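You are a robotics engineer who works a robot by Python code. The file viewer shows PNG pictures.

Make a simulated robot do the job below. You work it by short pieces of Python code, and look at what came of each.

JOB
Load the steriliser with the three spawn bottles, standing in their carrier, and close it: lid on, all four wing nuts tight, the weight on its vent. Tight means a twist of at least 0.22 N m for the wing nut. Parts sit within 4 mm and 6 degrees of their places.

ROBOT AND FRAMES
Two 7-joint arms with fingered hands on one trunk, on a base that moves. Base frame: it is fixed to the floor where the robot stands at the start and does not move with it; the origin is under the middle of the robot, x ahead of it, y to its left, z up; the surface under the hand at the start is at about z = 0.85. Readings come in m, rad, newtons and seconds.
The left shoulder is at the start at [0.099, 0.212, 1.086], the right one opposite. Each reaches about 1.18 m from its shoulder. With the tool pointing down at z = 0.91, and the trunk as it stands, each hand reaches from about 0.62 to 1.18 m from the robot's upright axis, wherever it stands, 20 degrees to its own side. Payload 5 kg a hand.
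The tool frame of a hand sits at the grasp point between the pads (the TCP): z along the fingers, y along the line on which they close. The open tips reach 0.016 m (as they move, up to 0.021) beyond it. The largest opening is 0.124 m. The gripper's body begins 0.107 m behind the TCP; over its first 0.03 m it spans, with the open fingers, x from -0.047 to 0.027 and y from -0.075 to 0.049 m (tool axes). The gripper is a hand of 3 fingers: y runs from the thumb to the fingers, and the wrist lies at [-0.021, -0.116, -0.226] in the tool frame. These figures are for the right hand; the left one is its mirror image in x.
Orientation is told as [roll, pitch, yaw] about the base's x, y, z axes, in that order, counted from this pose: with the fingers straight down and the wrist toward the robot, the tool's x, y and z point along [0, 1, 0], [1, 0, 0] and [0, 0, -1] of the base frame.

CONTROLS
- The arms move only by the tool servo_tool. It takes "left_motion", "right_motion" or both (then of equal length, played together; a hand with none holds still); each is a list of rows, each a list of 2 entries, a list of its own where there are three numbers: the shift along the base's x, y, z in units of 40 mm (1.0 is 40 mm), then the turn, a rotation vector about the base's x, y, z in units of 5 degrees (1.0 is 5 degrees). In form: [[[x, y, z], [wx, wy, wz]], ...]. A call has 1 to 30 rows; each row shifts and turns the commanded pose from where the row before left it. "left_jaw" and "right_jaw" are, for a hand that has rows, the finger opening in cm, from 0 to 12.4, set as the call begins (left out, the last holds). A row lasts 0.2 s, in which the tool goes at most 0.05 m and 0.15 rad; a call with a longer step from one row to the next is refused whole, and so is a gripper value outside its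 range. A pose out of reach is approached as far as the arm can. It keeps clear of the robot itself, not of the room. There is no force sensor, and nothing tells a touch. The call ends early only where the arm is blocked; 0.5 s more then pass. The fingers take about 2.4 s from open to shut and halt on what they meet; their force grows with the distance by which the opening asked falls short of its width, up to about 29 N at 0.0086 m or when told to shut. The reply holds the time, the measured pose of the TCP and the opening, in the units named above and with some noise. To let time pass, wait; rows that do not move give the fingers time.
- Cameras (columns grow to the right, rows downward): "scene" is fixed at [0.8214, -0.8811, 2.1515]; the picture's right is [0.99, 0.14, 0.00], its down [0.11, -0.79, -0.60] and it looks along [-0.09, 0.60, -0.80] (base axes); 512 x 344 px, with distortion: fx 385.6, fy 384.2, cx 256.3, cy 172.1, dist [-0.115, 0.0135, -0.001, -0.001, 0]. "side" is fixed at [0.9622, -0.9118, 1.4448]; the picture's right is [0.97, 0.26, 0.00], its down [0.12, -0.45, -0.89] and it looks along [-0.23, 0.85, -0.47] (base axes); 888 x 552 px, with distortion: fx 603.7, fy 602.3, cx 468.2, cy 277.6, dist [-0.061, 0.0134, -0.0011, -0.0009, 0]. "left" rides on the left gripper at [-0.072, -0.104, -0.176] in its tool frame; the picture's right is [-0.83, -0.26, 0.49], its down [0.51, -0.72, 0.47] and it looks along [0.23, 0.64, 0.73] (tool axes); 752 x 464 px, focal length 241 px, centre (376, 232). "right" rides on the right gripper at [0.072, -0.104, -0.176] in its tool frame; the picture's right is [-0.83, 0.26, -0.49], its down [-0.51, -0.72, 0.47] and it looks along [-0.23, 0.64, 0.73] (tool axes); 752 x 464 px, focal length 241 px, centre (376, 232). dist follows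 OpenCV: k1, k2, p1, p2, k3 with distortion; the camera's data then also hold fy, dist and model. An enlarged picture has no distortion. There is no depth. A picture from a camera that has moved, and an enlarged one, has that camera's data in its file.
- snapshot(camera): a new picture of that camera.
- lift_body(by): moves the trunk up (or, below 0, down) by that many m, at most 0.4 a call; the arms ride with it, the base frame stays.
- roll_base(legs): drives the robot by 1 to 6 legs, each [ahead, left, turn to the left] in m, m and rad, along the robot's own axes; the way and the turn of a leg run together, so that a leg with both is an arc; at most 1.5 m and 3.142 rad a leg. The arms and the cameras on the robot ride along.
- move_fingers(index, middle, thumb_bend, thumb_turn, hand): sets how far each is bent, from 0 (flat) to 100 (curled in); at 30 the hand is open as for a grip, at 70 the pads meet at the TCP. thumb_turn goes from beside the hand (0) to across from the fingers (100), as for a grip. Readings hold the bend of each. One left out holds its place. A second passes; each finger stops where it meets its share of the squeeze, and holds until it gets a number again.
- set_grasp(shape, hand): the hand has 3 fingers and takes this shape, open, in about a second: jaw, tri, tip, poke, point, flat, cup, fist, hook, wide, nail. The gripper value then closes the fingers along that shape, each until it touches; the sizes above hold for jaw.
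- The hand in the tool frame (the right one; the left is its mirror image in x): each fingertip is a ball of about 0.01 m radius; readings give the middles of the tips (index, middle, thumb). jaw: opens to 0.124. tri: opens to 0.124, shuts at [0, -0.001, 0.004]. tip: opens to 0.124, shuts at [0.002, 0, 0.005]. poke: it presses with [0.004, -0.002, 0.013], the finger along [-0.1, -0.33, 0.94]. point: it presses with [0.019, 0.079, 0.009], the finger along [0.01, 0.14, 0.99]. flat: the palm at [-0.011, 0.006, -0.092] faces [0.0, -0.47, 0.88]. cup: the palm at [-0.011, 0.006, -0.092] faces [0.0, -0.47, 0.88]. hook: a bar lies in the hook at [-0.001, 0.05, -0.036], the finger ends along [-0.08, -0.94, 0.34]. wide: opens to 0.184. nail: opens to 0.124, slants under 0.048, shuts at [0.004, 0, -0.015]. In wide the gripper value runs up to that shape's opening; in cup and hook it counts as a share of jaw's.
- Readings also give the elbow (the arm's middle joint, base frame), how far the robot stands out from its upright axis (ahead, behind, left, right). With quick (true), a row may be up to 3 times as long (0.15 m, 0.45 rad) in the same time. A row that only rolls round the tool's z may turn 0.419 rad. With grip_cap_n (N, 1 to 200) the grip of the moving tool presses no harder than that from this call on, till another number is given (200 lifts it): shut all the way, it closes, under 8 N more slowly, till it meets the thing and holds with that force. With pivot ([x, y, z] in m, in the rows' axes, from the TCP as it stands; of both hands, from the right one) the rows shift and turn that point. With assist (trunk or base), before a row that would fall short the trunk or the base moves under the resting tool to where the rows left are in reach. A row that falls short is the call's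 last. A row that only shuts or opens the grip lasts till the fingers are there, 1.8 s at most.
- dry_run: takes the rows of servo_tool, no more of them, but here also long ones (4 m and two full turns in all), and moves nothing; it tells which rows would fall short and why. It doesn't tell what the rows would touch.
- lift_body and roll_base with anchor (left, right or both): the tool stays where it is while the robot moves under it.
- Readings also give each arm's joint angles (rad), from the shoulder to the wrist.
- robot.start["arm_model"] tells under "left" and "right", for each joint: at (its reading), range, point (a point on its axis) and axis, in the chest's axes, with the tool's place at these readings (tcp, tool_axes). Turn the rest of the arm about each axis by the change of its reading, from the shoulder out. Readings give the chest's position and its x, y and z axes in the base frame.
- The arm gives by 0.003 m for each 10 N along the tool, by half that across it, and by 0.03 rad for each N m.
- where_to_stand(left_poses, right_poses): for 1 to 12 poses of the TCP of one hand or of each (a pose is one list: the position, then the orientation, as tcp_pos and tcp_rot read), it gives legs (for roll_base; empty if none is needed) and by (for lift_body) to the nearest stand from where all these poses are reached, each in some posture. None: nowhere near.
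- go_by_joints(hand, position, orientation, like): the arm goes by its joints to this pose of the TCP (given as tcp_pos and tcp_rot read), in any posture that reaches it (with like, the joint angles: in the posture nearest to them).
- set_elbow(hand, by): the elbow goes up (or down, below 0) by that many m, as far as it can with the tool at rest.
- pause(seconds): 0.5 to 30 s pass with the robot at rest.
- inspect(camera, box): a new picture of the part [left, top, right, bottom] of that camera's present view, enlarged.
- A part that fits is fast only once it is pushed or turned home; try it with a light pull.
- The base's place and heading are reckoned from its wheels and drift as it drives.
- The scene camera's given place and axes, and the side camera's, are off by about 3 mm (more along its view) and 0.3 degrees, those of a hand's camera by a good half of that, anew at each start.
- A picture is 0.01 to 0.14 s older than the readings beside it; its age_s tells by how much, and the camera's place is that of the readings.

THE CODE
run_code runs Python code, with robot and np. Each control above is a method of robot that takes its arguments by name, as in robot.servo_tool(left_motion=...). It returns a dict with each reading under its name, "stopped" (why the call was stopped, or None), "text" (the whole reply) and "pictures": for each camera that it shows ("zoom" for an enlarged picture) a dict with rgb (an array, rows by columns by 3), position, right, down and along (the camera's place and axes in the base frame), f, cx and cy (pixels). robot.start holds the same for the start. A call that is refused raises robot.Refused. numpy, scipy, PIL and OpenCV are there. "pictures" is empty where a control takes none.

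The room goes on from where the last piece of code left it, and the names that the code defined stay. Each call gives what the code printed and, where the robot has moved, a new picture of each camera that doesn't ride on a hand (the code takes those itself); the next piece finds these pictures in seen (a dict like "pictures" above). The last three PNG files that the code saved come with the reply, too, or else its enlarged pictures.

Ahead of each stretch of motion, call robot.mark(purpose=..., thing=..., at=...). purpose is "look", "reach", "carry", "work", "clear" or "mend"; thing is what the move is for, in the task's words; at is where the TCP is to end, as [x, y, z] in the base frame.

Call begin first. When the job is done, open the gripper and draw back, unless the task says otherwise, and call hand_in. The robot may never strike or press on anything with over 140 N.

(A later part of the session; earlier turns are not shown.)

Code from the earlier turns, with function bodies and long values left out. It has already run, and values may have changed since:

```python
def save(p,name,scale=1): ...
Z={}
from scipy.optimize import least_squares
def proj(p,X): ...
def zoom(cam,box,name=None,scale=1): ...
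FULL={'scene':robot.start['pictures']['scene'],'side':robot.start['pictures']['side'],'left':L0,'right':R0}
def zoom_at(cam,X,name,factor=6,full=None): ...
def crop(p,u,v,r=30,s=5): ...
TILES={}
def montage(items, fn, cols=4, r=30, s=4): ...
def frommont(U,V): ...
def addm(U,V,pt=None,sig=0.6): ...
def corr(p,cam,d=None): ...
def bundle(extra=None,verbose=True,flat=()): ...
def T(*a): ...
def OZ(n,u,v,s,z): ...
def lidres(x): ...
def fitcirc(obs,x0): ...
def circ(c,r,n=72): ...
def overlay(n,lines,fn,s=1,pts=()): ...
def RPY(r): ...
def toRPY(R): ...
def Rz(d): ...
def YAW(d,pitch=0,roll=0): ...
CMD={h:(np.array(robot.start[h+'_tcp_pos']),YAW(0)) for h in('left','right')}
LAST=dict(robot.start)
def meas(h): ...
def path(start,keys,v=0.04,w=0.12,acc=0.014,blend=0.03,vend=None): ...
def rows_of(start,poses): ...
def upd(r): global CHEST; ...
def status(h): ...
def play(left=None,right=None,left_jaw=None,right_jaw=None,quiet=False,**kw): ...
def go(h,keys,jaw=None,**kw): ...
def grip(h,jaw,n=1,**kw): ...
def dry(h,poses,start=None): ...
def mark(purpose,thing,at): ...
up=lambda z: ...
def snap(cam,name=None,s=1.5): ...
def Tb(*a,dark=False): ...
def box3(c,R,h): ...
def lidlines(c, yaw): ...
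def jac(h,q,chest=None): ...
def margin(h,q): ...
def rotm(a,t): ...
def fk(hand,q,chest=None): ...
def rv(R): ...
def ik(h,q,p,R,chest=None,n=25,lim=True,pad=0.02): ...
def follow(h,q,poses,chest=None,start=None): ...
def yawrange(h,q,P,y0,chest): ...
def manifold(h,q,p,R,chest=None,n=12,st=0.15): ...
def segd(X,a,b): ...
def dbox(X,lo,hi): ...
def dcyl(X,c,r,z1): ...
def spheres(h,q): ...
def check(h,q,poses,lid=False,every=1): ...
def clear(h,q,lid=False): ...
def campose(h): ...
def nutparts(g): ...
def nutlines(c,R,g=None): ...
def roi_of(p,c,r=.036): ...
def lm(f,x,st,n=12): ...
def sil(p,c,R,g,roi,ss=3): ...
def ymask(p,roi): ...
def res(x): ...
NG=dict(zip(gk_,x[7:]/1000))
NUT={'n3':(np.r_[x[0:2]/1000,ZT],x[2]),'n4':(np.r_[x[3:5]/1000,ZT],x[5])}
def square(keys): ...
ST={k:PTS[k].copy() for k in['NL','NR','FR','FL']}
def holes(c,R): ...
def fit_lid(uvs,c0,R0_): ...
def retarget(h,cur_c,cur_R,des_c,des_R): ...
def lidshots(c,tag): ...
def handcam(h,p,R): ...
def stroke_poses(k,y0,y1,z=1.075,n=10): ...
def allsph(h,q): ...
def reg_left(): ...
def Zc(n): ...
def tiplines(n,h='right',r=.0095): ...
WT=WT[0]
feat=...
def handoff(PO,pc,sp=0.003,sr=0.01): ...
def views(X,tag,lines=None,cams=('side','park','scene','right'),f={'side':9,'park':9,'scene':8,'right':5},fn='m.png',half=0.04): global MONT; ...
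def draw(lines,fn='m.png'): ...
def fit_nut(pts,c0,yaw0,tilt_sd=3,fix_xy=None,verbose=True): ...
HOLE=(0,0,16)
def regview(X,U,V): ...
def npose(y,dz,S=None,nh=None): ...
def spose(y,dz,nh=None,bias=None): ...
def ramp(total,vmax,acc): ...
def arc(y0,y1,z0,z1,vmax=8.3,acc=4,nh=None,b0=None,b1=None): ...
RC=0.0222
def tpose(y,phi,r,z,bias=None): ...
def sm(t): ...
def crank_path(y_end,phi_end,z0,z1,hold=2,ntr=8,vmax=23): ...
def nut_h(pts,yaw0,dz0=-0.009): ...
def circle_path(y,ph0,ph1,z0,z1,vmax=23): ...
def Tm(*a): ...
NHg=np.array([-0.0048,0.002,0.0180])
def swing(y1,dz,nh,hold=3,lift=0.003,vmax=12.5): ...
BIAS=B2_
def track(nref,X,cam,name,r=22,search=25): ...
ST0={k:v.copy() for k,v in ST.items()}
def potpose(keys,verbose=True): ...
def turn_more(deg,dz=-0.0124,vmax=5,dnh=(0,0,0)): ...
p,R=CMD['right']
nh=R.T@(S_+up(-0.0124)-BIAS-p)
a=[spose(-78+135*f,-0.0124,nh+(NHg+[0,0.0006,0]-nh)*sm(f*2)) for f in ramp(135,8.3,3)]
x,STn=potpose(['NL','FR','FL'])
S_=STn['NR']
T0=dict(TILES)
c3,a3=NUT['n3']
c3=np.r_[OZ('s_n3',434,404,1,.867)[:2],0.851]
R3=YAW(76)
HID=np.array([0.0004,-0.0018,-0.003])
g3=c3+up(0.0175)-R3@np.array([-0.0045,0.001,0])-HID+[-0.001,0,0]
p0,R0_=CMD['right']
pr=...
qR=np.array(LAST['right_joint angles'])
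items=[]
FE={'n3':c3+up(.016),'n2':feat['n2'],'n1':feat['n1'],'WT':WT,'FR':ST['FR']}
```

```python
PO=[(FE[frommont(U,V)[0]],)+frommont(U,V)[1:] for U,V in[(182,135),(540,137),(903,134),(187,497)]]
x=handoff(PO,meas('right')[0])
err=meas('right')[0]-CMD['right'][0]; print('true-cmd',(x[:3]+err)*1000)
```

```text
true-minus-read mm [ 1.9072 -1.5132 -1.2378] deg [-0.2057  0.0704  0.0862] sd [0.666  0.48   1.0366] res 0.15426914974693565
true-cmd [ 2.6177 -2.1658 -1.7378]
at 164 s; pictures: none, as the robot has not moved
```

```python
g3=c3+up(0.0182)-R3@np.array([-0.005,0.001,0])-np.array([0.0026,-0.0018,-0.002])+[-0.0005,0,0]
mark('reach','wing nut',g3)
go('right',[(g3+up(.018),R3,0.012,0.005),(g3,R3,0.008)],jaw=3.2)
grip('right',0,grip_cap_n=12); print(LAST['right_fingertips'])
views(c3+up(.012),'36',cams=('side','right'),lines=[])
```

```text
t=165.2 right pos [ 0.8737 -0.2671  0.872 ] rpy [ 0.1 -0.2 75.8] err mm [-0.2 -1.   0.8] deg [ 0.18  0.01 -0.2 ] w 0.0315 bend [60.0, 60.0, 60.0, 100.0] q [2.07, 0.81, -1.306, 1.258, 1.941, -1.299, -0.934] elbow [0.4547, -0.5334, 1.0456] stopped None
t=166.5 right pos [ 0.8736 -0.2668  0.872 ] rpy [-0.1 -0.2 75.8] err mm [-0.3 -0.7  0.8] deg [ 0.15 -0.1  -0.2 ] w 0.0073 bend [70.0, 68.0, 66.0, 100.0] q [2.07, 0.81, -1.306, 1.258, 1.941, -1.297, -0.934] elbow [0.4547, -0.5334, 1.0456] stopped None
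[[0.0073, 0.0084, 0.0053], [-0.0158, 0.0132, 0.0049], [-0.0004, -0.0175, 0.0039]]
at 166 s; pictures: scene, side, m.png
```

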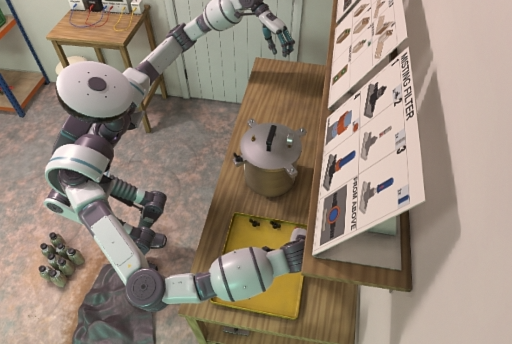

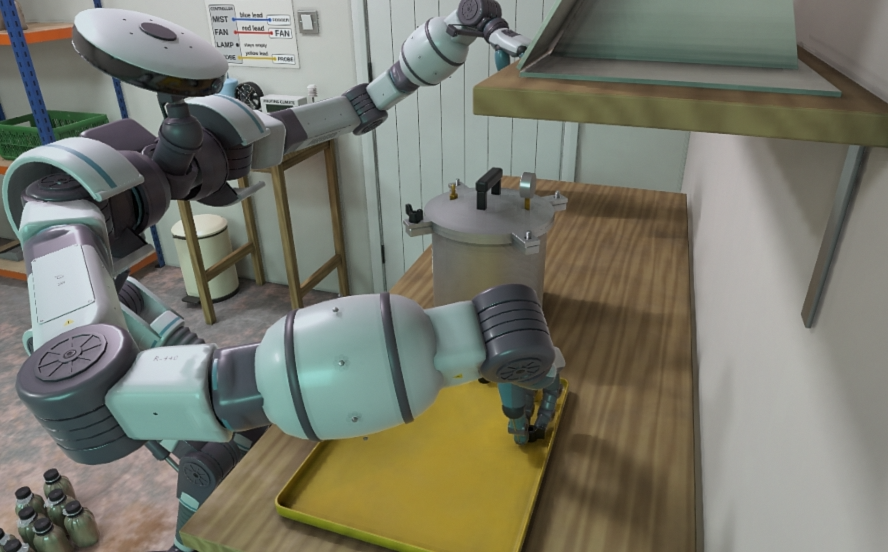

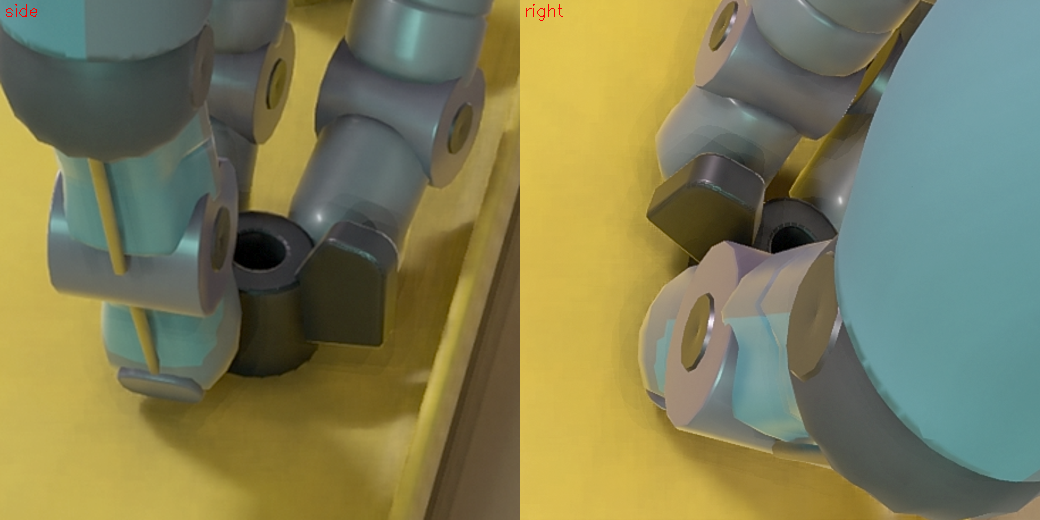

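```python
def incentre():
    P=np.array(LAST['right_fingertips'])[:,:2]; rr=np.array([0,0,0.0012])
    s=least_squares(lambda x:np.linalg.norm(P-x[:2],axis=1)-x[2]-rr,[-.005,0,.017]); return s.x
ic=incentre(); print(ic)
S_=ST['FL'].copy(); Y0=62; R_=YAW(Y0); NH=np.r_[ic[:2],0.018]
hov=S_+up(0.009)-R_@NH+up(0.001)
mark('carry','wing nut',S_-up(.007)-R_@NH)
p0=CMD['right'][0]
pr=path(CMD['right'],[(p0+up(.06),R3,0.02,0.03),(np.array([.80,-.13,1.165]),YAW(62),0.045,0.06),(np.r_[hov[:2]+[-.015,-.005],1.165],R_,0.045,0.035),(hov+up(.02),R_,0.02,0.01),(hov,R_,0.01)],acc=0.011)
qR=np.array(LAST['right_joint angles']); check('right',qR,pr,lid=True); print(np.array([p for p,_ in pr])[6:22]); dry('right',pr)
```

```text
[-0.0066 -0.0007  0.0167]
right ik err 0.0002 margin 0.47 {'shelf': 0.032, 'table': 0.137, 'pot': 0.102, 'lid': 0.092} qend [ 2.4215  0.2354 -1.3965  1.2349  1.7312 -1.205  -0.0471] elbow [ 0.561  -0.2881  1.1909]
[[ 0.8417 -0.2068  1.0331]
 [ 0.8299 -0.185   1.0705]
 [ 0.818  -0.1632  1.108 ]
 [ 0.8082 -0.1386  1.1408]
 [ 0.8042 -0.1055  1.1598]
 [ 0.8062 -0.0639  1.165 ]
 [ 0.8104 -0.0192  1.165 ]
 [ 0.8146  0.0256  1.165 ]
 [ 0.8188  0.0703  1.165 ]
 [ 0.8229  0.1136  1.165 ]
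 [ 0.8262  0.1466  1.1642]
 [ 0.83    0.1616  1.1555]
 [ 0.8346  0.1675  1.1407]
 [ 0.8399  0.1693  1.1217]
 [ 0.8424  0.1701  1.1086]
 [ 0.8428  0.1703  1.0986]]
every row is in reach
right fingertips at the last pose, as now bent (base frame): [[0.84, 0.181, 1.086], [0.864, 0.174, 1.086], [0.835, 0.154, 1.087]]
at 166 s; pictures: scene, side
```

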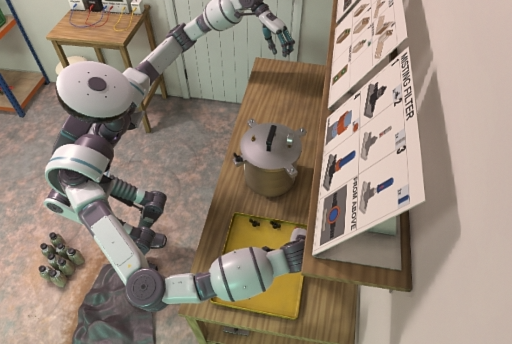

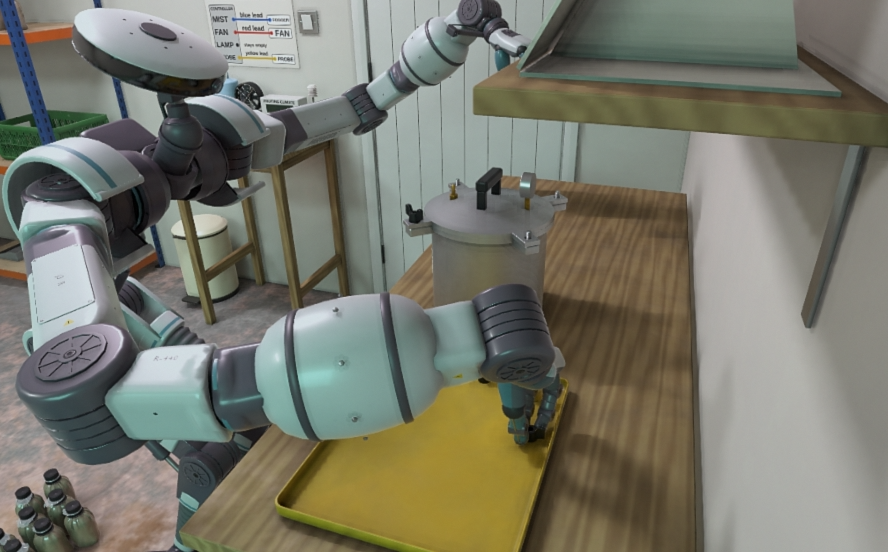

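```python
play(right=pr+[pr[-1]]); print(LAST['right_fingertips'])
views(S_+up(.012),'37')
```

```text
t=171.8 right pos [0.8431 0.1711 1.0926] rpy [-0.  -0.1 61.7] err mm [0.3 0.8 1. ] deg [ 0.1  -0.05 -0.29] w 0.0084 bend [70.0, 68.0, 66.0, 100.0] q [2.41, 0.234, -1.401, 1.234, 1.724, -1.197, -0.045] elbow [0.5593, -0.2887, 1.1945] stopped None
[[0.009, 0.0092, 0.0041], [-0.0158, 0.0132, 0.0049], [0.0013, -0.0166, 0.0034]]
at 172 s; pictures: scene, side, m.png
```

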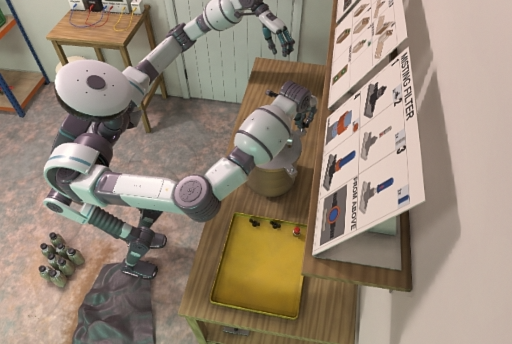

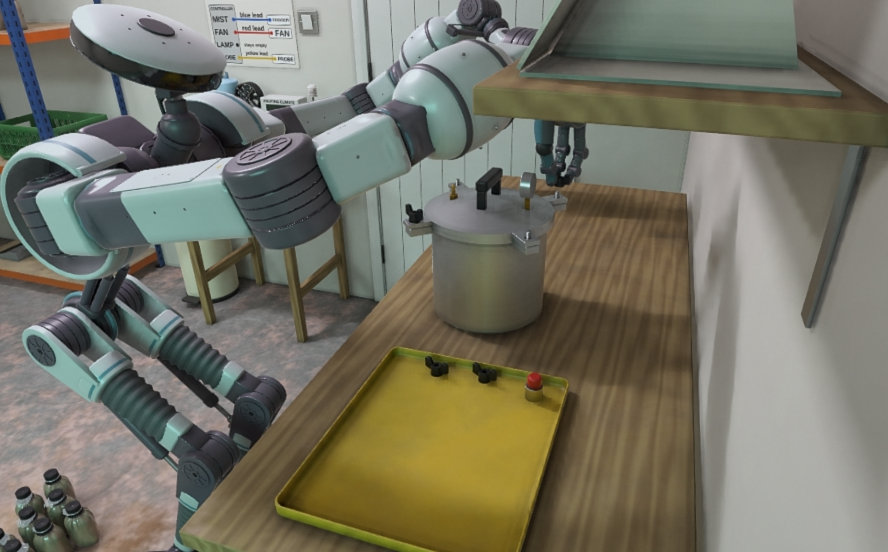

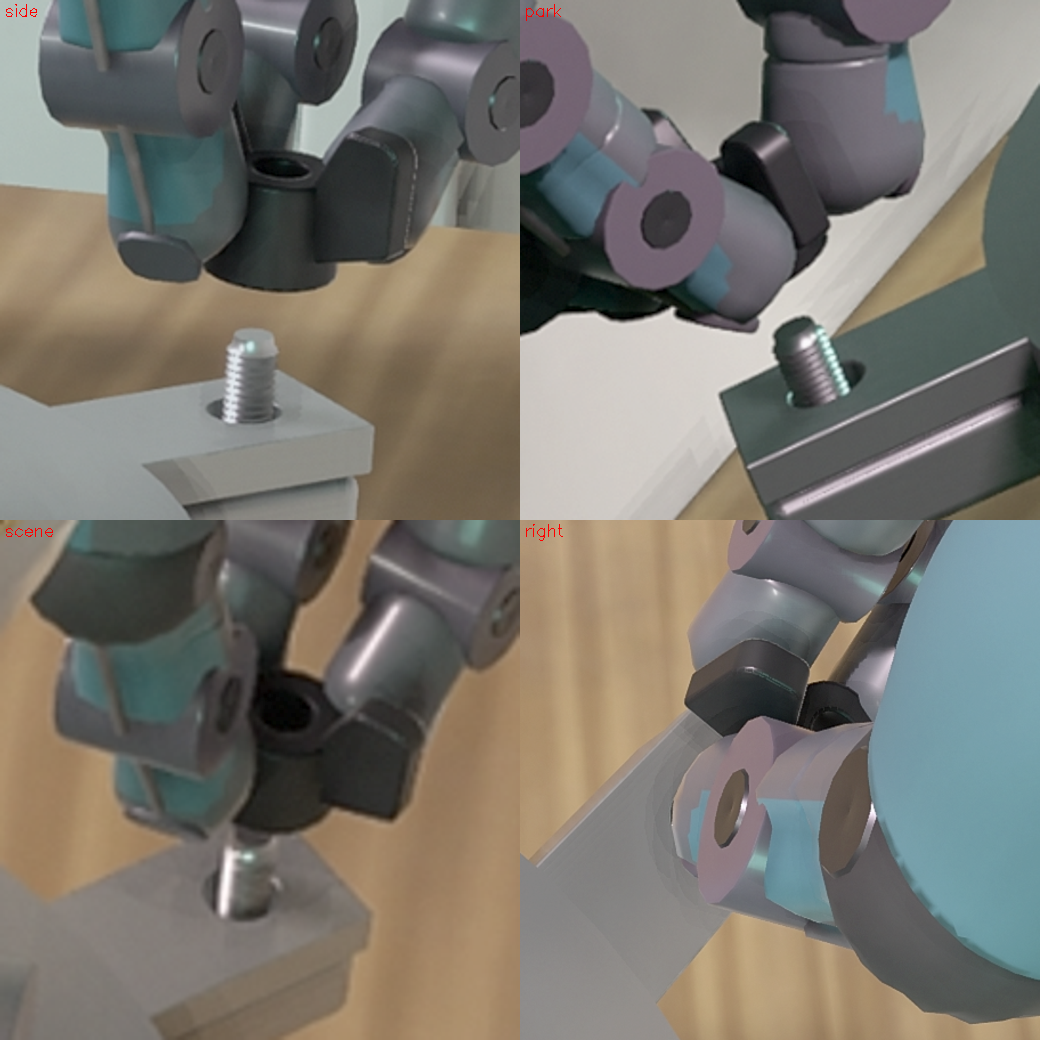

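```python
T0=dict(TILES); x,STn=potpose(['NL','FR']); ST.update(STn); S_=ST['FL'].copy()
print(Tm((254,336),(253,838))[0]-S_)
regview(S_,254,336); regview(S_,794,326)
cn,Rn,yn=fit_nut([(HOLE,281,166),(HOLE,285,711),((21.6,-2.4,9.2),385,264),((21.6,-2.4,9.2),392,820),('foot',272,292),('foot',336,272),('foot',278,833),((-20.3,0,26),764,134),('foot',826,240)],S_+up(.01),-22,tilt_sd=2)
print((cn-S_)*1000); draw(nutlines(cn,Rn)+[circ(S_,.003)])
```

```text
lost NL scene 0.43
pot shift mm,deg [ 1.1184 -0.7773  1.1304] res 0.05 3
[ 0.0001 -0.0005 -0.0001]
foot [0.8495 0.1679 1.0743] tilt [3.2 3.8] yaw -26.9 maxres mm 0.8
[ 1.2624  1.3248 10.6923]
at 172 s; pictures: m.png
```

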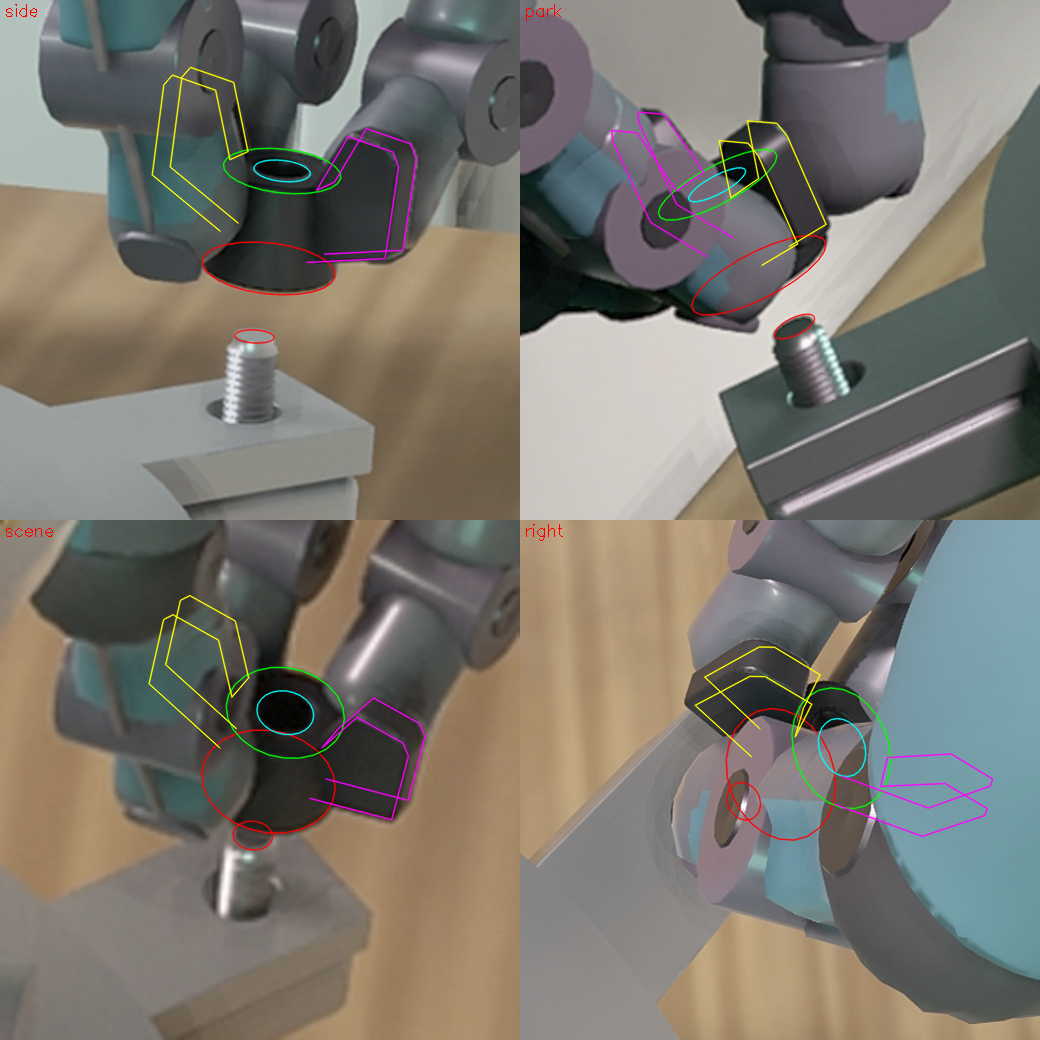

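```python
NH=CMD['right'][1].T@(cn+up(0.0003)-CMD['right'][0]); ic=incentre(); NHt=np.r_[ic[:2],NH[2]]; BIAS=CMD['right'][1]@(NH-NHt); print(NH,NHt,BIAS)
def zerr(): return (meas('right')[0]-CMD['right'][0])[2]
e0=zerr()
go('right',[(*spose(Y0,0.004),0.005,0.002),(*spose(Y0,-0.0035),0.003)])
if zerr()-e0<0.002: go('right',[(*spose(Y0,-0.0085),0.003)])
views(S_+up(.003),'38',cams=('side','park'),lines=[circ(S_-up(.0067),NG['rb']),circ(S_+up(.0093),.0043)])
```

```text
[-0.0071  0.0011  0.017 ] [-0.0052  0.0002  0.017 ] [ 0.0021 -0.0001  0.    ]
t=173.1 right pos [0.841  0.1691 1.0799] rpy [ 0.  -0.2 61.7] err mm [-0.5  0.2  2.8] deg [ 0.2  -0.11 -0.29] w 0.0074 bend [70.0, 68.0, 66.0, 100.0] q [2.393, 0.246, -1.403, 1.258, 1.709, -1.182, -0.037] elbow [0.5611, -0.2921, 1.1858] stopped None
t=173.8 right pos [0.8411 0.17   1.0726] rpy [-0.1 -0.3 61.8] err mm [-0.4  1.1  0.5] deg [ 0.25 -0.26 -0.24] w 0.0073 bend [70.0, 68.0, 66.0, 100.0] q [2.386, 0.248, -1.403, 1.267, 1.703, -1.176, -0.033] elbow [0.5593, -0.2976, 1.1851] stopped None
at 174 s; pictures: scene, side, m.png
```

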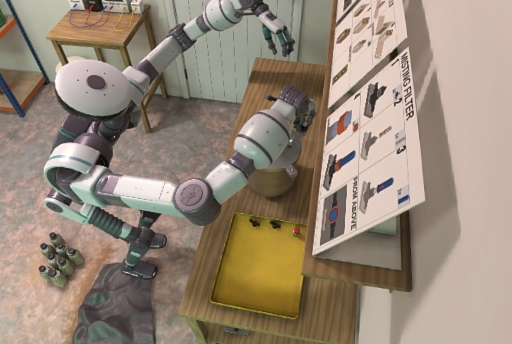

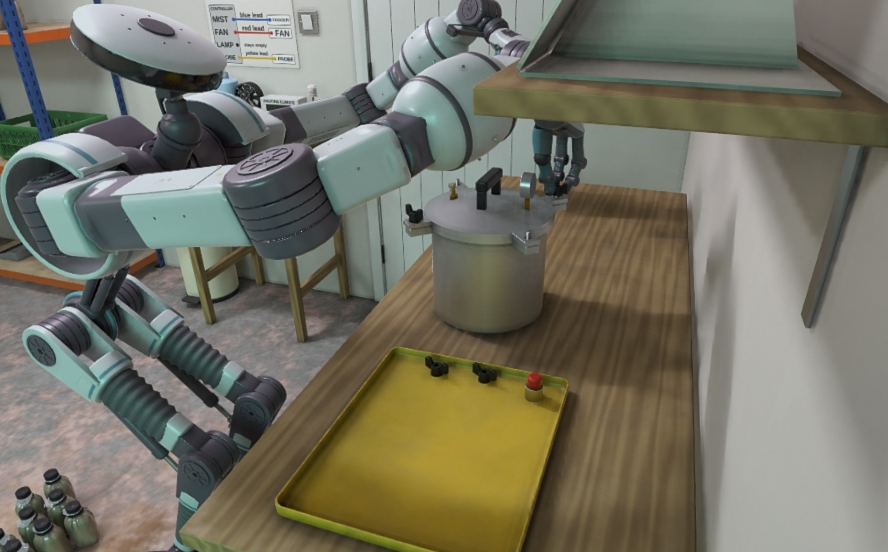

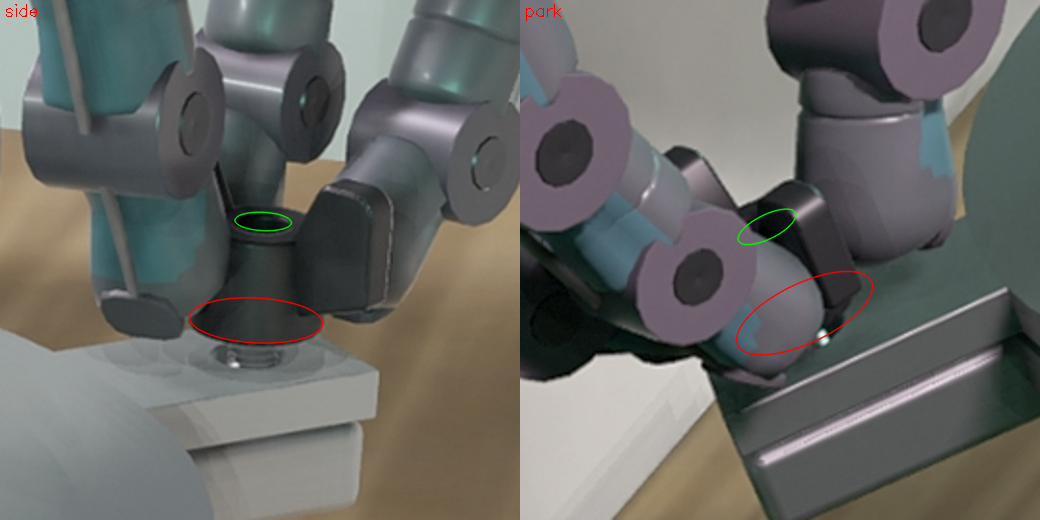

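```python
mark('work','wing nut',spose(15,-0.0095)[0])
a=[spose(Y0,-0.0098)]+arc(Y0,15,-0.0098,-0.0098,vmax=7)
play(right=a); print(LAST['right_fingertips'])
views(S_+up(.003),'39',cams=('side','park'),lines=nutlines(S_-up(.0075),Rz(-72)))
```

```text
t=176.1 right pos [0.8453 0.1728 1.0735] rpy [ 0.1 -0.4 15.3] err mm [0.7 1.2 2.7] deg [ 0.16 -0.37  0.3 ] w 0.0088 bend [70.0, 68.0, 66.0, 100.0] q [2.557, 0.208, -1.627, 1.398, 1.377, -1.265, 0.991] elbow [0.5424, -0.2729, 1.2482] stopped None
[[0.008, 0.0081, 0.0037], [-0.0159, 0.013, 0.0055], [0.0004, -0.0158, 0.0024]]
at 176 s; pictures: scene, side, m.png
```

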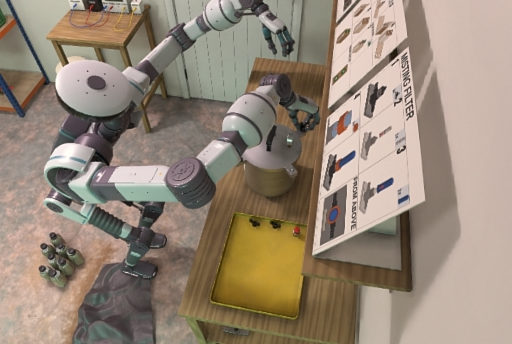

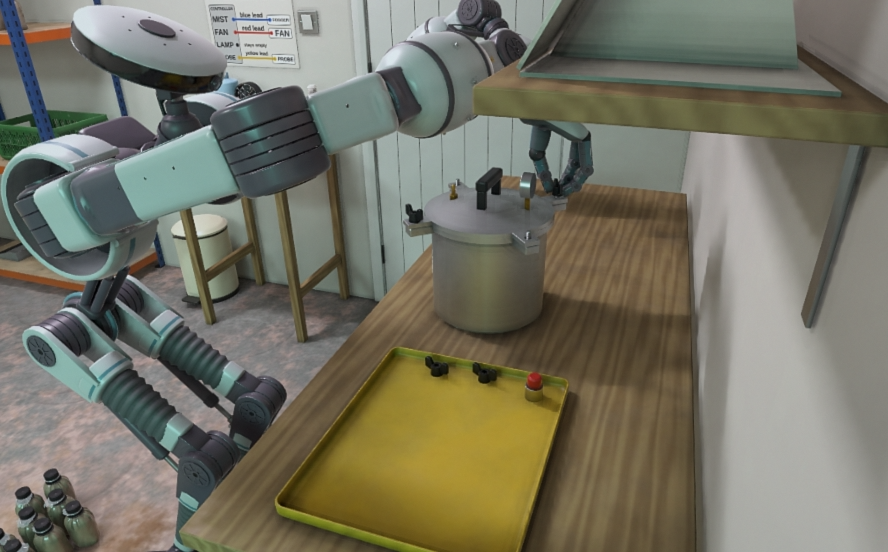

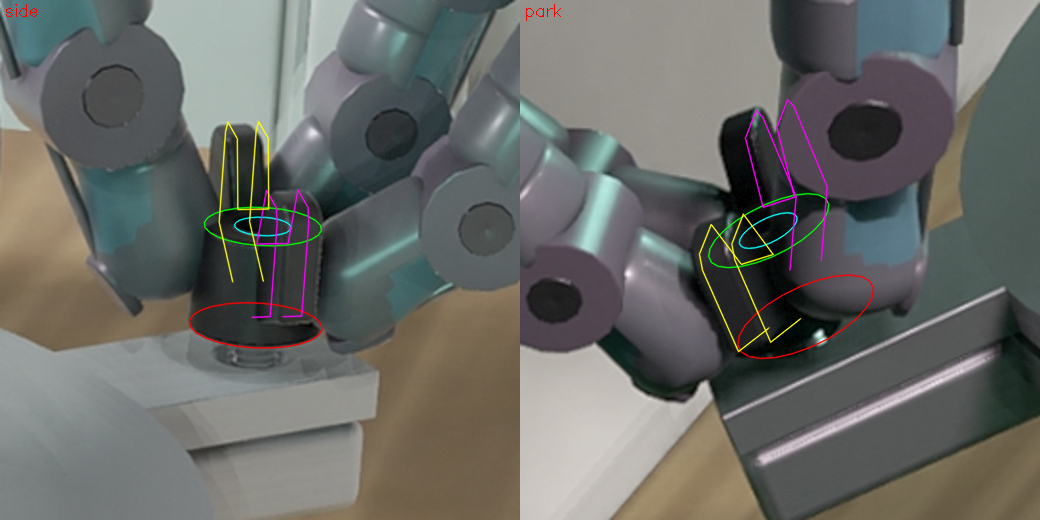

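```python
BIAS=np.array([0.0022,0.0005,0]); TH=np.array([-0.0008,-0.0452,0.0039])
cp,ph0=crank_path(15,151.5-860,1.0743,1.0713,hold=2,ntr=7,vmax=25); print(len(cp),ph0)
qR=np.array(LAST['right_joint angles']); check('right',qR,cp,lid=True)
mark('work','wing nut',cp[-1][0])
play(right=cp,right_jaw=7.0)
views(S_+up(.003),'40',lines=nutlines(S_-up(.0103),Rz(114.5-860)))
```

```text
46 188.7760249325799
right ik err 0.0002 margin 0.412 {'shelf': 0.05, 'table': 0.289, 'pot': 0.114, 'lid': 0.081} qend [ 2.5222  0.1077 -1.6211  1.1378  1.4049 -1.2342  0.8306] elbow [ 0.5539 -0.2272  1.2376]
t=187.9 right pos [0.9117 0.184  1.0754] rpy [-0.2  0.  15.1] err mm [0.4 1.  0.2] deg [-0.17 -0.04  0.07] w 0.0701 bend [47.0, 48.0, 45.0, 100.0] q [2.512, 0.105, -1.606, 1.134, 1.389, -1.244, 0.827] elbow [0.5519, -0.2255, 1.2342] stopped None
at 188 s; pictures: scene, side, m.png
```

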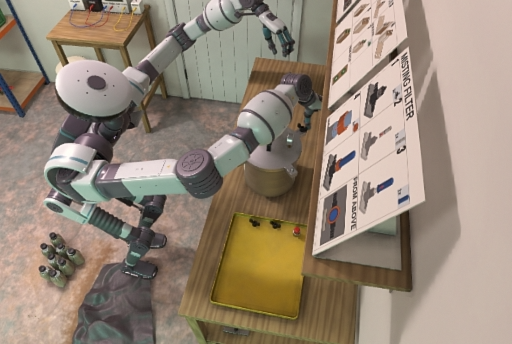

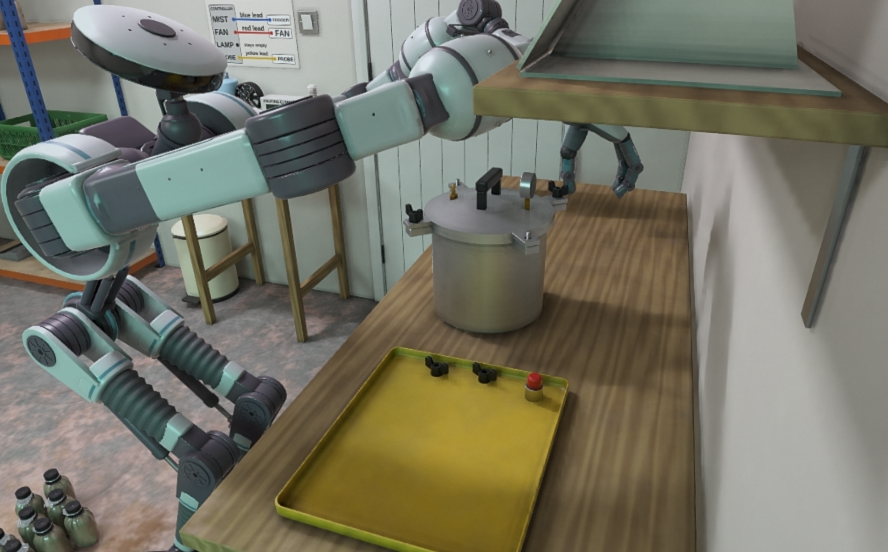

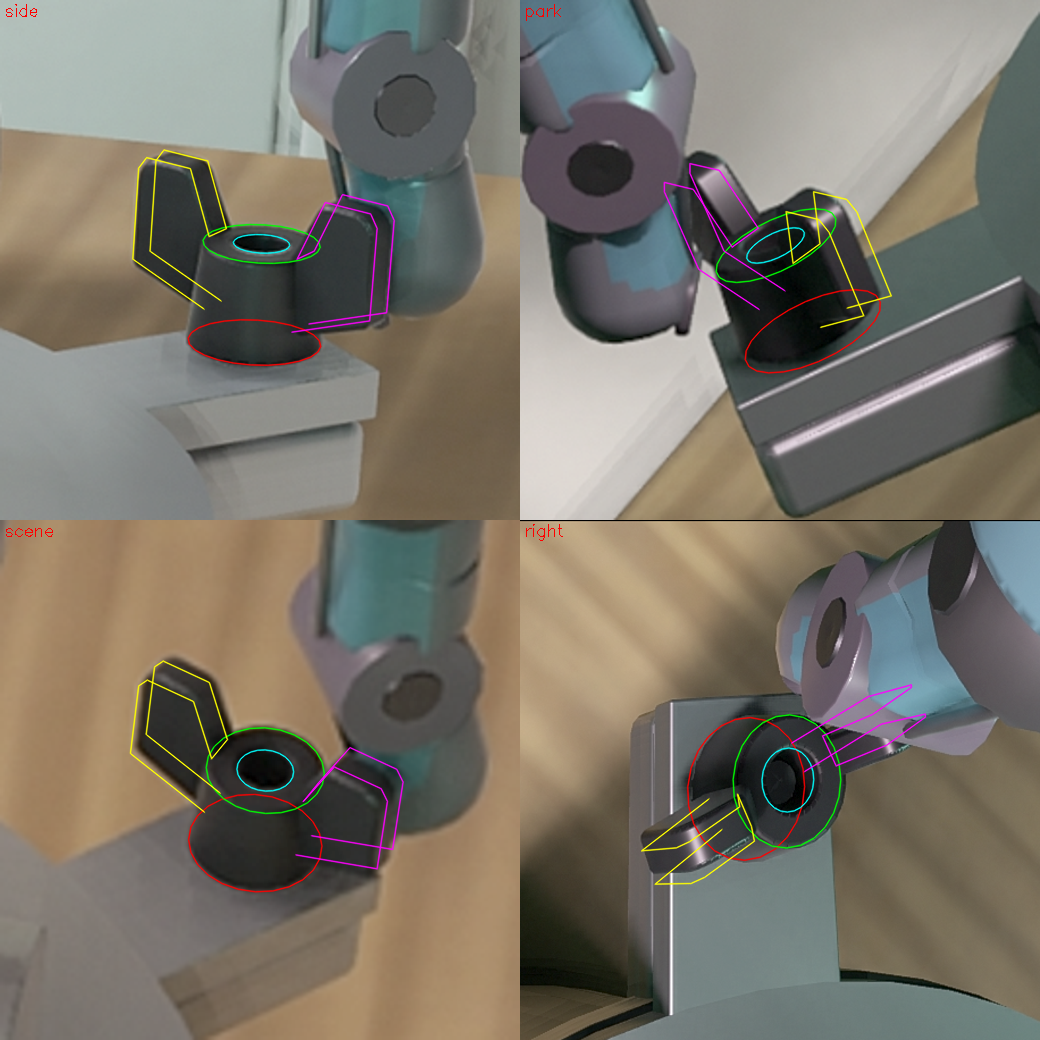

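```python
nut_h([(HOLE,261,243.5)],-29); nut_h([(HOLE,261,243.5),((21.6,-2.4,9.2),364,329),((21.6,-2.4,9.2),368,871),((-21.6,-2.4,9.2),136,262),((-21.6,-2.4,9.2),135,752)],-29)
print(Tm((377,371),(381,877))[0]-S_, Tm((261,243.5),(265,769))[0]-S_)
# the same for the first nut, from its pictures at rest
T0=dict(TILES); views(ST['NR']+up(.003),'41',cams=('side','scene'),lines=nutlines(ST['NR']-up(.0121),Rz(-35)))
```

```text
dz mm -10.32 wing -29.0
dz mm -10.88 wing -28.7
[ 0.0196 -0.0026 -0.0122] [-0.      0.0003  0.0056]
at 188 s; pictures: m.png
```

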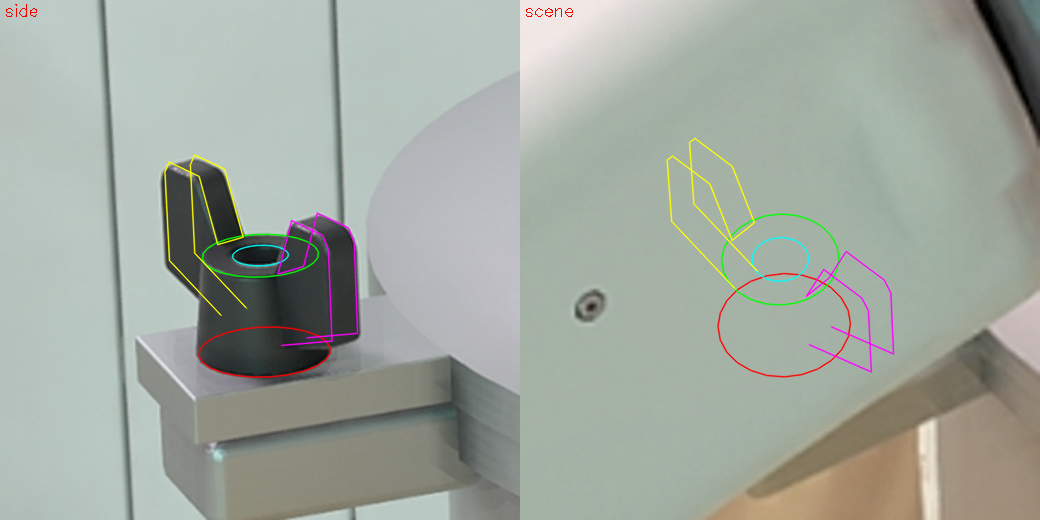

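```python
play(right=circle_path(15,11.5,11.5-400,1.0713,1.0700,vmax=25))
views(S_+up(.003),'42',lines=nutlines(S_-up(.0117),Rz(-69)))
```

```text
t=193.2 right pos [0.9102 0.168  1.0729] rpy [-0.2  0.1 15.1] err mm [ 1.2  0.  -1. ] deg [-0.18  0.01  0.13] w 0.0689 bend [47.0, 48.0, 48.0, 100.0] q [2.519, 0.141, -1.613, 1.175, 1.395, -1.241, 0.833] elbow [0.5519, -0.2445, 1.234] stopped None
at 193 s; pictures: scene, side, m.png
```

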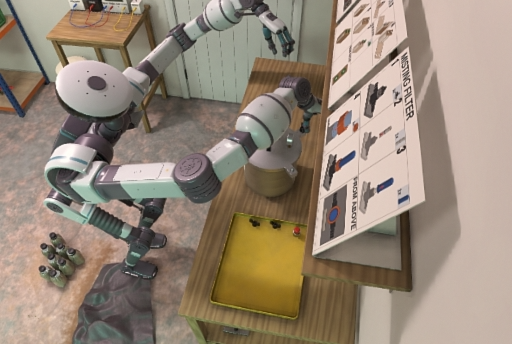

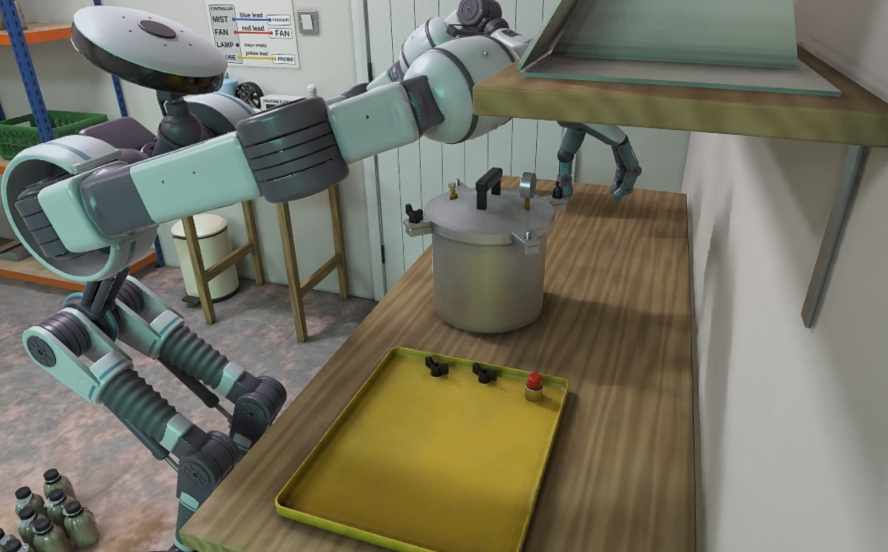

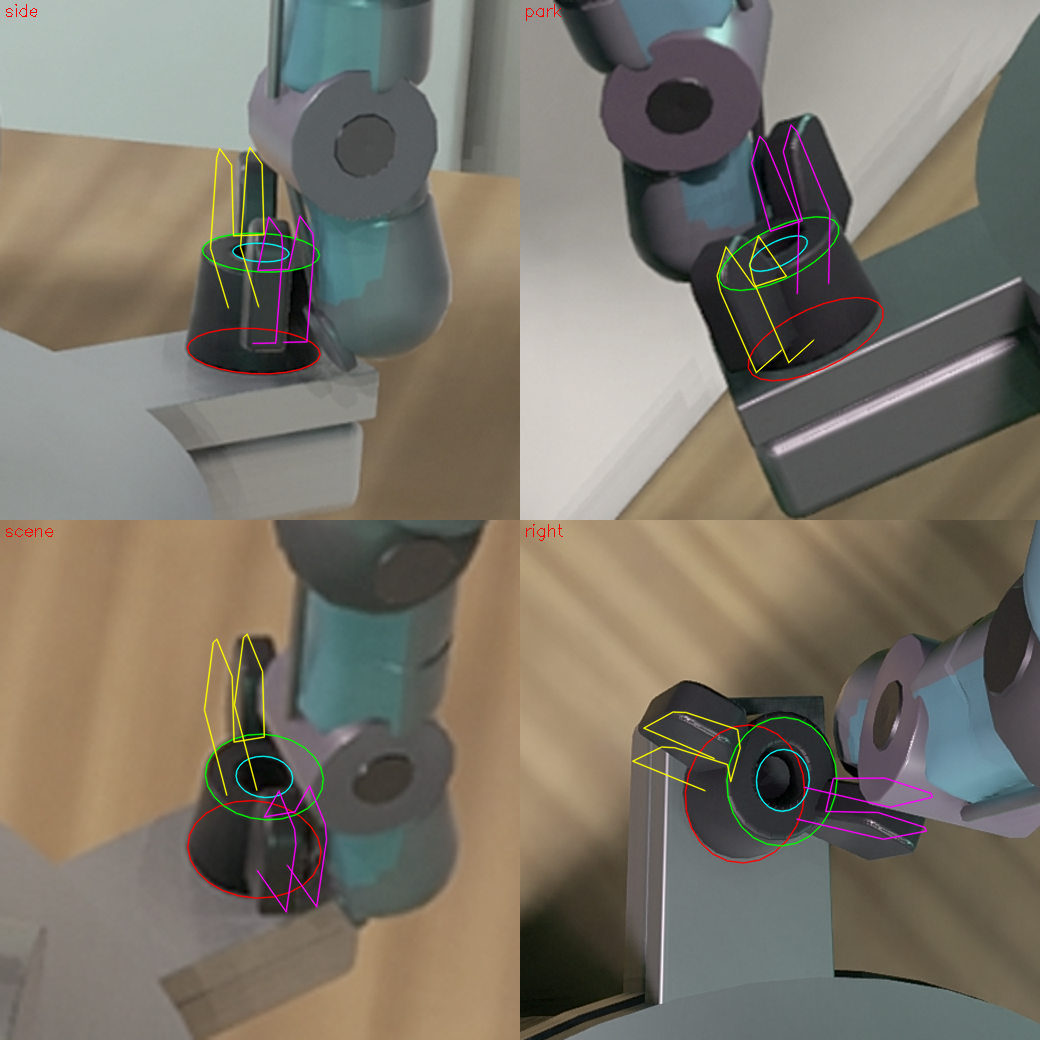

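```python
def to_grip(y_end,ph_now,ph_end,dz,nh,n=12):
    """from the thumb's circle outward to the centred grip pose"""
    p,R=CMD['right']; return to_grip_from((p,R),y_end,ph_now,ph_end,dz,nh,n)
def to_grip_from(pose,y_end,ph_now,ph_end,dz,nh,n=12):
    p,R=pose; y0=np.degrees(toRPY(R)[2]); th=p+BIAS+R@TH; r0=np.linalg.norm(th[:2]-S_[:2])
    pg,Rg=spose(y_end,dz,nh); te=pg+BIAS+Rg@TH; d=te[:2]-S_[:2]; r1=np.linalg.norm(d); a=np.degrees(np.arctan2(d[1],d[0])); a=ph_end+((a-ph_end+180)%360-180)
    n=max(n,len(ramp(y_end-y0,8.3,4))) ; fy=np.interp(np.arange(1,n+1)/n,np.arange(0,len(ramp(y_end-y0,8.3,4))+1)/len(ramp(y_end-y0,8.3,4)),np.r_[0,ramp(y_end-y0,8.3,4)])
    return [tpose(y0+(y_end-y0)*fy[i],ph_now+(a-ph_now)*sm(((i+1)/n-.15)/.85),r0+(r1-r0)*sm((i+1)/n*2),th[2]+(te[2]-th[2])*sm((i+1)/n)) for i in range(n)]
NHg=np.array([-0.0052,0.003,0.0172])
c1=circle_path(15,-28.5,-128.5,1.0700,1.0697,vmax=20)
c2=to_grip_from(c1[-1],84,-128.5,-96,-0.0122,NHg)
qR=np.array(LAST['right_joint angles']); check('right',qR,c1+c2,lid=True); check('right',qR,c1+c2+arc(84,-75,-.0122,-.0122,nh=NHg),lid=True)
play(right=c1)
mark('reach','wing nut',c2[-1][0])
play(right=c2)
views(S_+up(.003),'43',lines=nutlines(S_-up(.0121),Rz(-172)))
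```

```text
right ik err 0.0001 margin 0.429 {'shelf': 0.023, 'table': 0.23, 'pot': 0.073, 'lid': 0.069} qend [ 2.3406  0.1932 -1.3208  1.1076  1.8938 -1.3165 -0.5254] elbow [ 0.5697 -0.2701  1.1603]
right ik err 0.0001 margin 0.02 {'shelf': 0.023, 'table': 0.23, 'pot': 0.073, 'lid': 0.069} qend [ 2.6255 -0.2394 -1.8828  0.7736  1.6172 -1.9871  2.142 ] elbow [ 0.5202 -0.0657  1.2633]
t=195.4 right pos [0.8754 0.1597 1.0744] rpy [ 0.   0.  15.2] err mm [-0.3 -1.5  0.8] deg [0.   0.   0.24] w 0.0701 bend [47.0, 48.0, 47.0, 100.0] q [2.548, 0.197, -1.623, 1.311, 1.395, -1.253, 0.911] elbow [0.5469, -0.2701, 1.243] stopped None
t=198.3 right pos [0.8402 0.1629 1.0688] rpy [ 0.1  0.4 84.1] err mm [-0.4 -0.7  0.2] deg [-0.39  0.16  0.11] w 0.0697 bend [47.0, 48.0, 47.0, 100.0] q [2.346, 0.192, -1.325, 1.103, 1.897, -1.321, -0.527] elbow [0.5714, -0.2683, 1.1619] stopped None
at 198 s; pictures: scene, side, m.png
```

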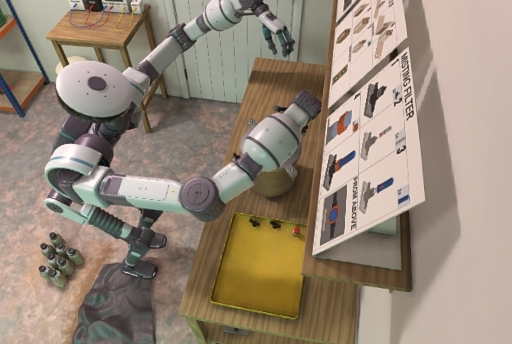

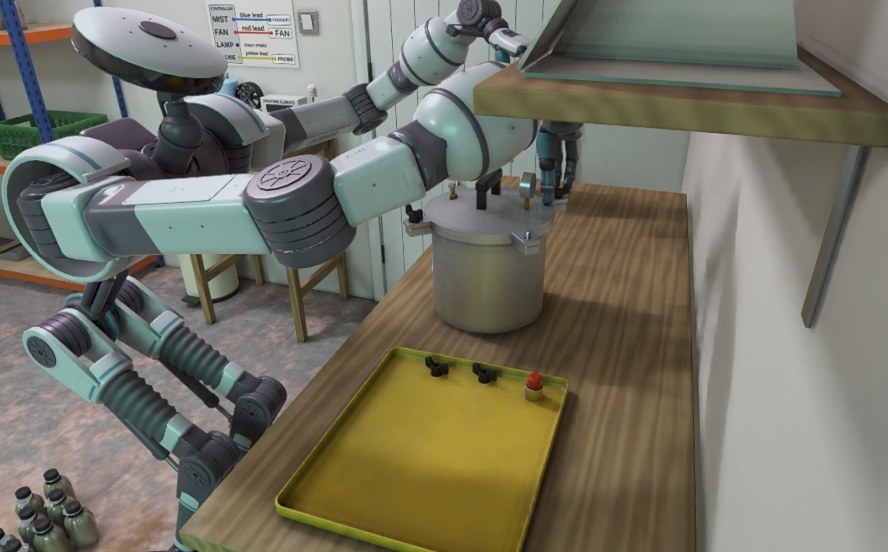

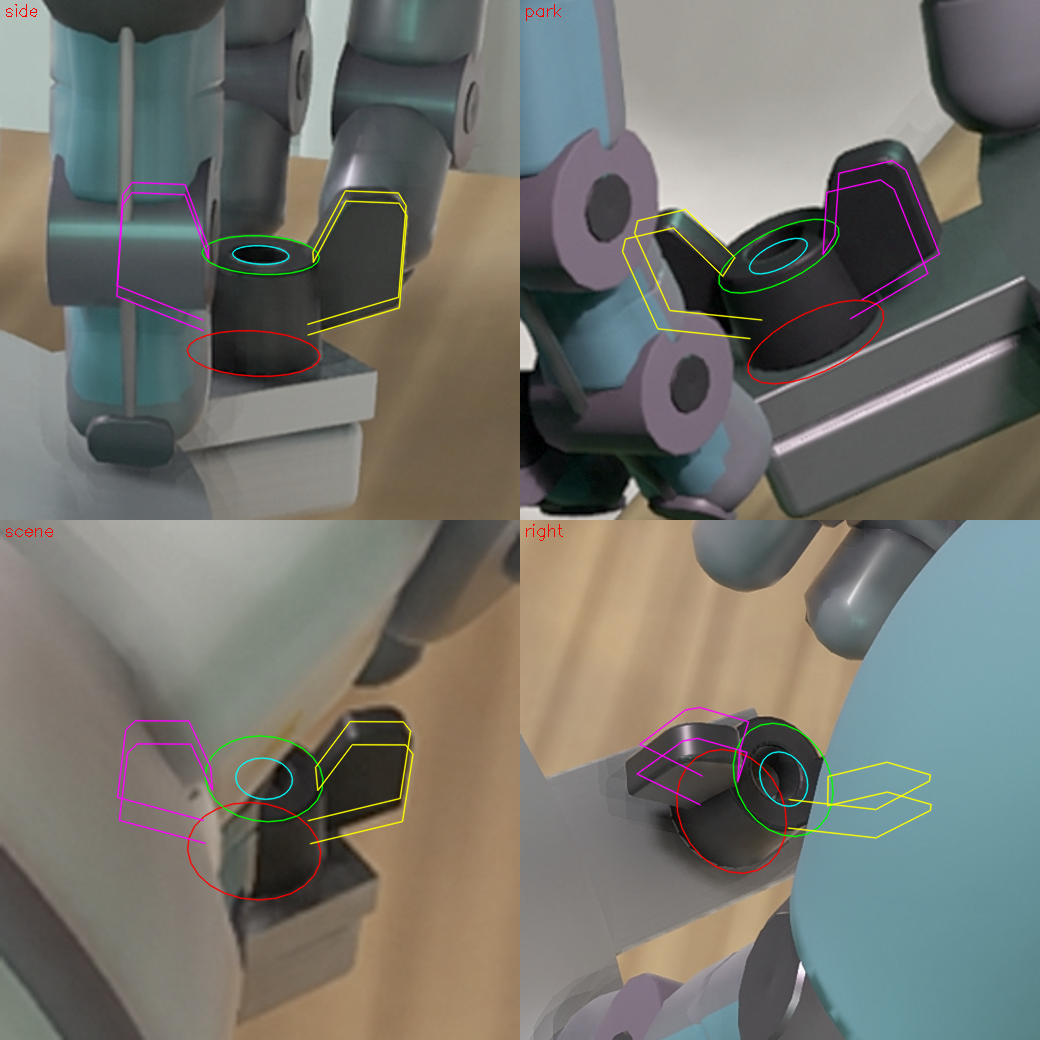

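```python
import inspect as _i
print(NHt,NHg,BIAS,S_,TH,RC,HOLE,NG)
status('right'); status('left')
views(S_,'FLa')
```

```text
[-0.0052  0.0002  0.017 ] [-0.0052  0.003   0.0172] [0.0022 0.0005 0.    ] [0.8483 0.1666 1.0636] [-0.0008 -0.0452  0.0039] 0.0222 (0, 0, 16) {'rb': 0.0102, 'rt': np.float64(0.008948974357167157), 'h': 0.016, 'W': 0.0216, 't': np.float64(0.0024050850244468984), 'zt': 0.026, 'z0': np.float64(0.004216214860439685), 'z1': np.float64(0.009229716337404626), 'r2': np.float64(0.012206266518166824), 'r3': np.float64(0.02028322063100586), 'z3': 0.024}
t=198.3 right pos [0.8402 0.1629 1.0688] rpy [ 0.1  0.4 84.1] err mm [-0.4 -0.7  0.2] deg [-0.39  0.16  0.11] w 0.0697 bend [47.0, 48.0, 47.0, 100.0] q [2.346, 0.192, -1.325, 1.103, 1.897, -1.321, -0.527] elbow [0.5714, -0.2683, 1.1619] stopped None
t=198.3 left pos [0.7196 0.5002 1.1688] rpy [  0.  -20.2 -35.2] err mm [-0.4  0.2 -1.2] deg [-0.13 -0.18 -0.18] w 0.0443 bend [56.0, 56.0, 56.0, 100.0] q [1.915, 1.351, -0.649, 1.632, 1.868, -1.264, -0.312] elbow [0.2266, 0.6731, 1.0776] stopped None
at 198 s; pictures: m.png
```

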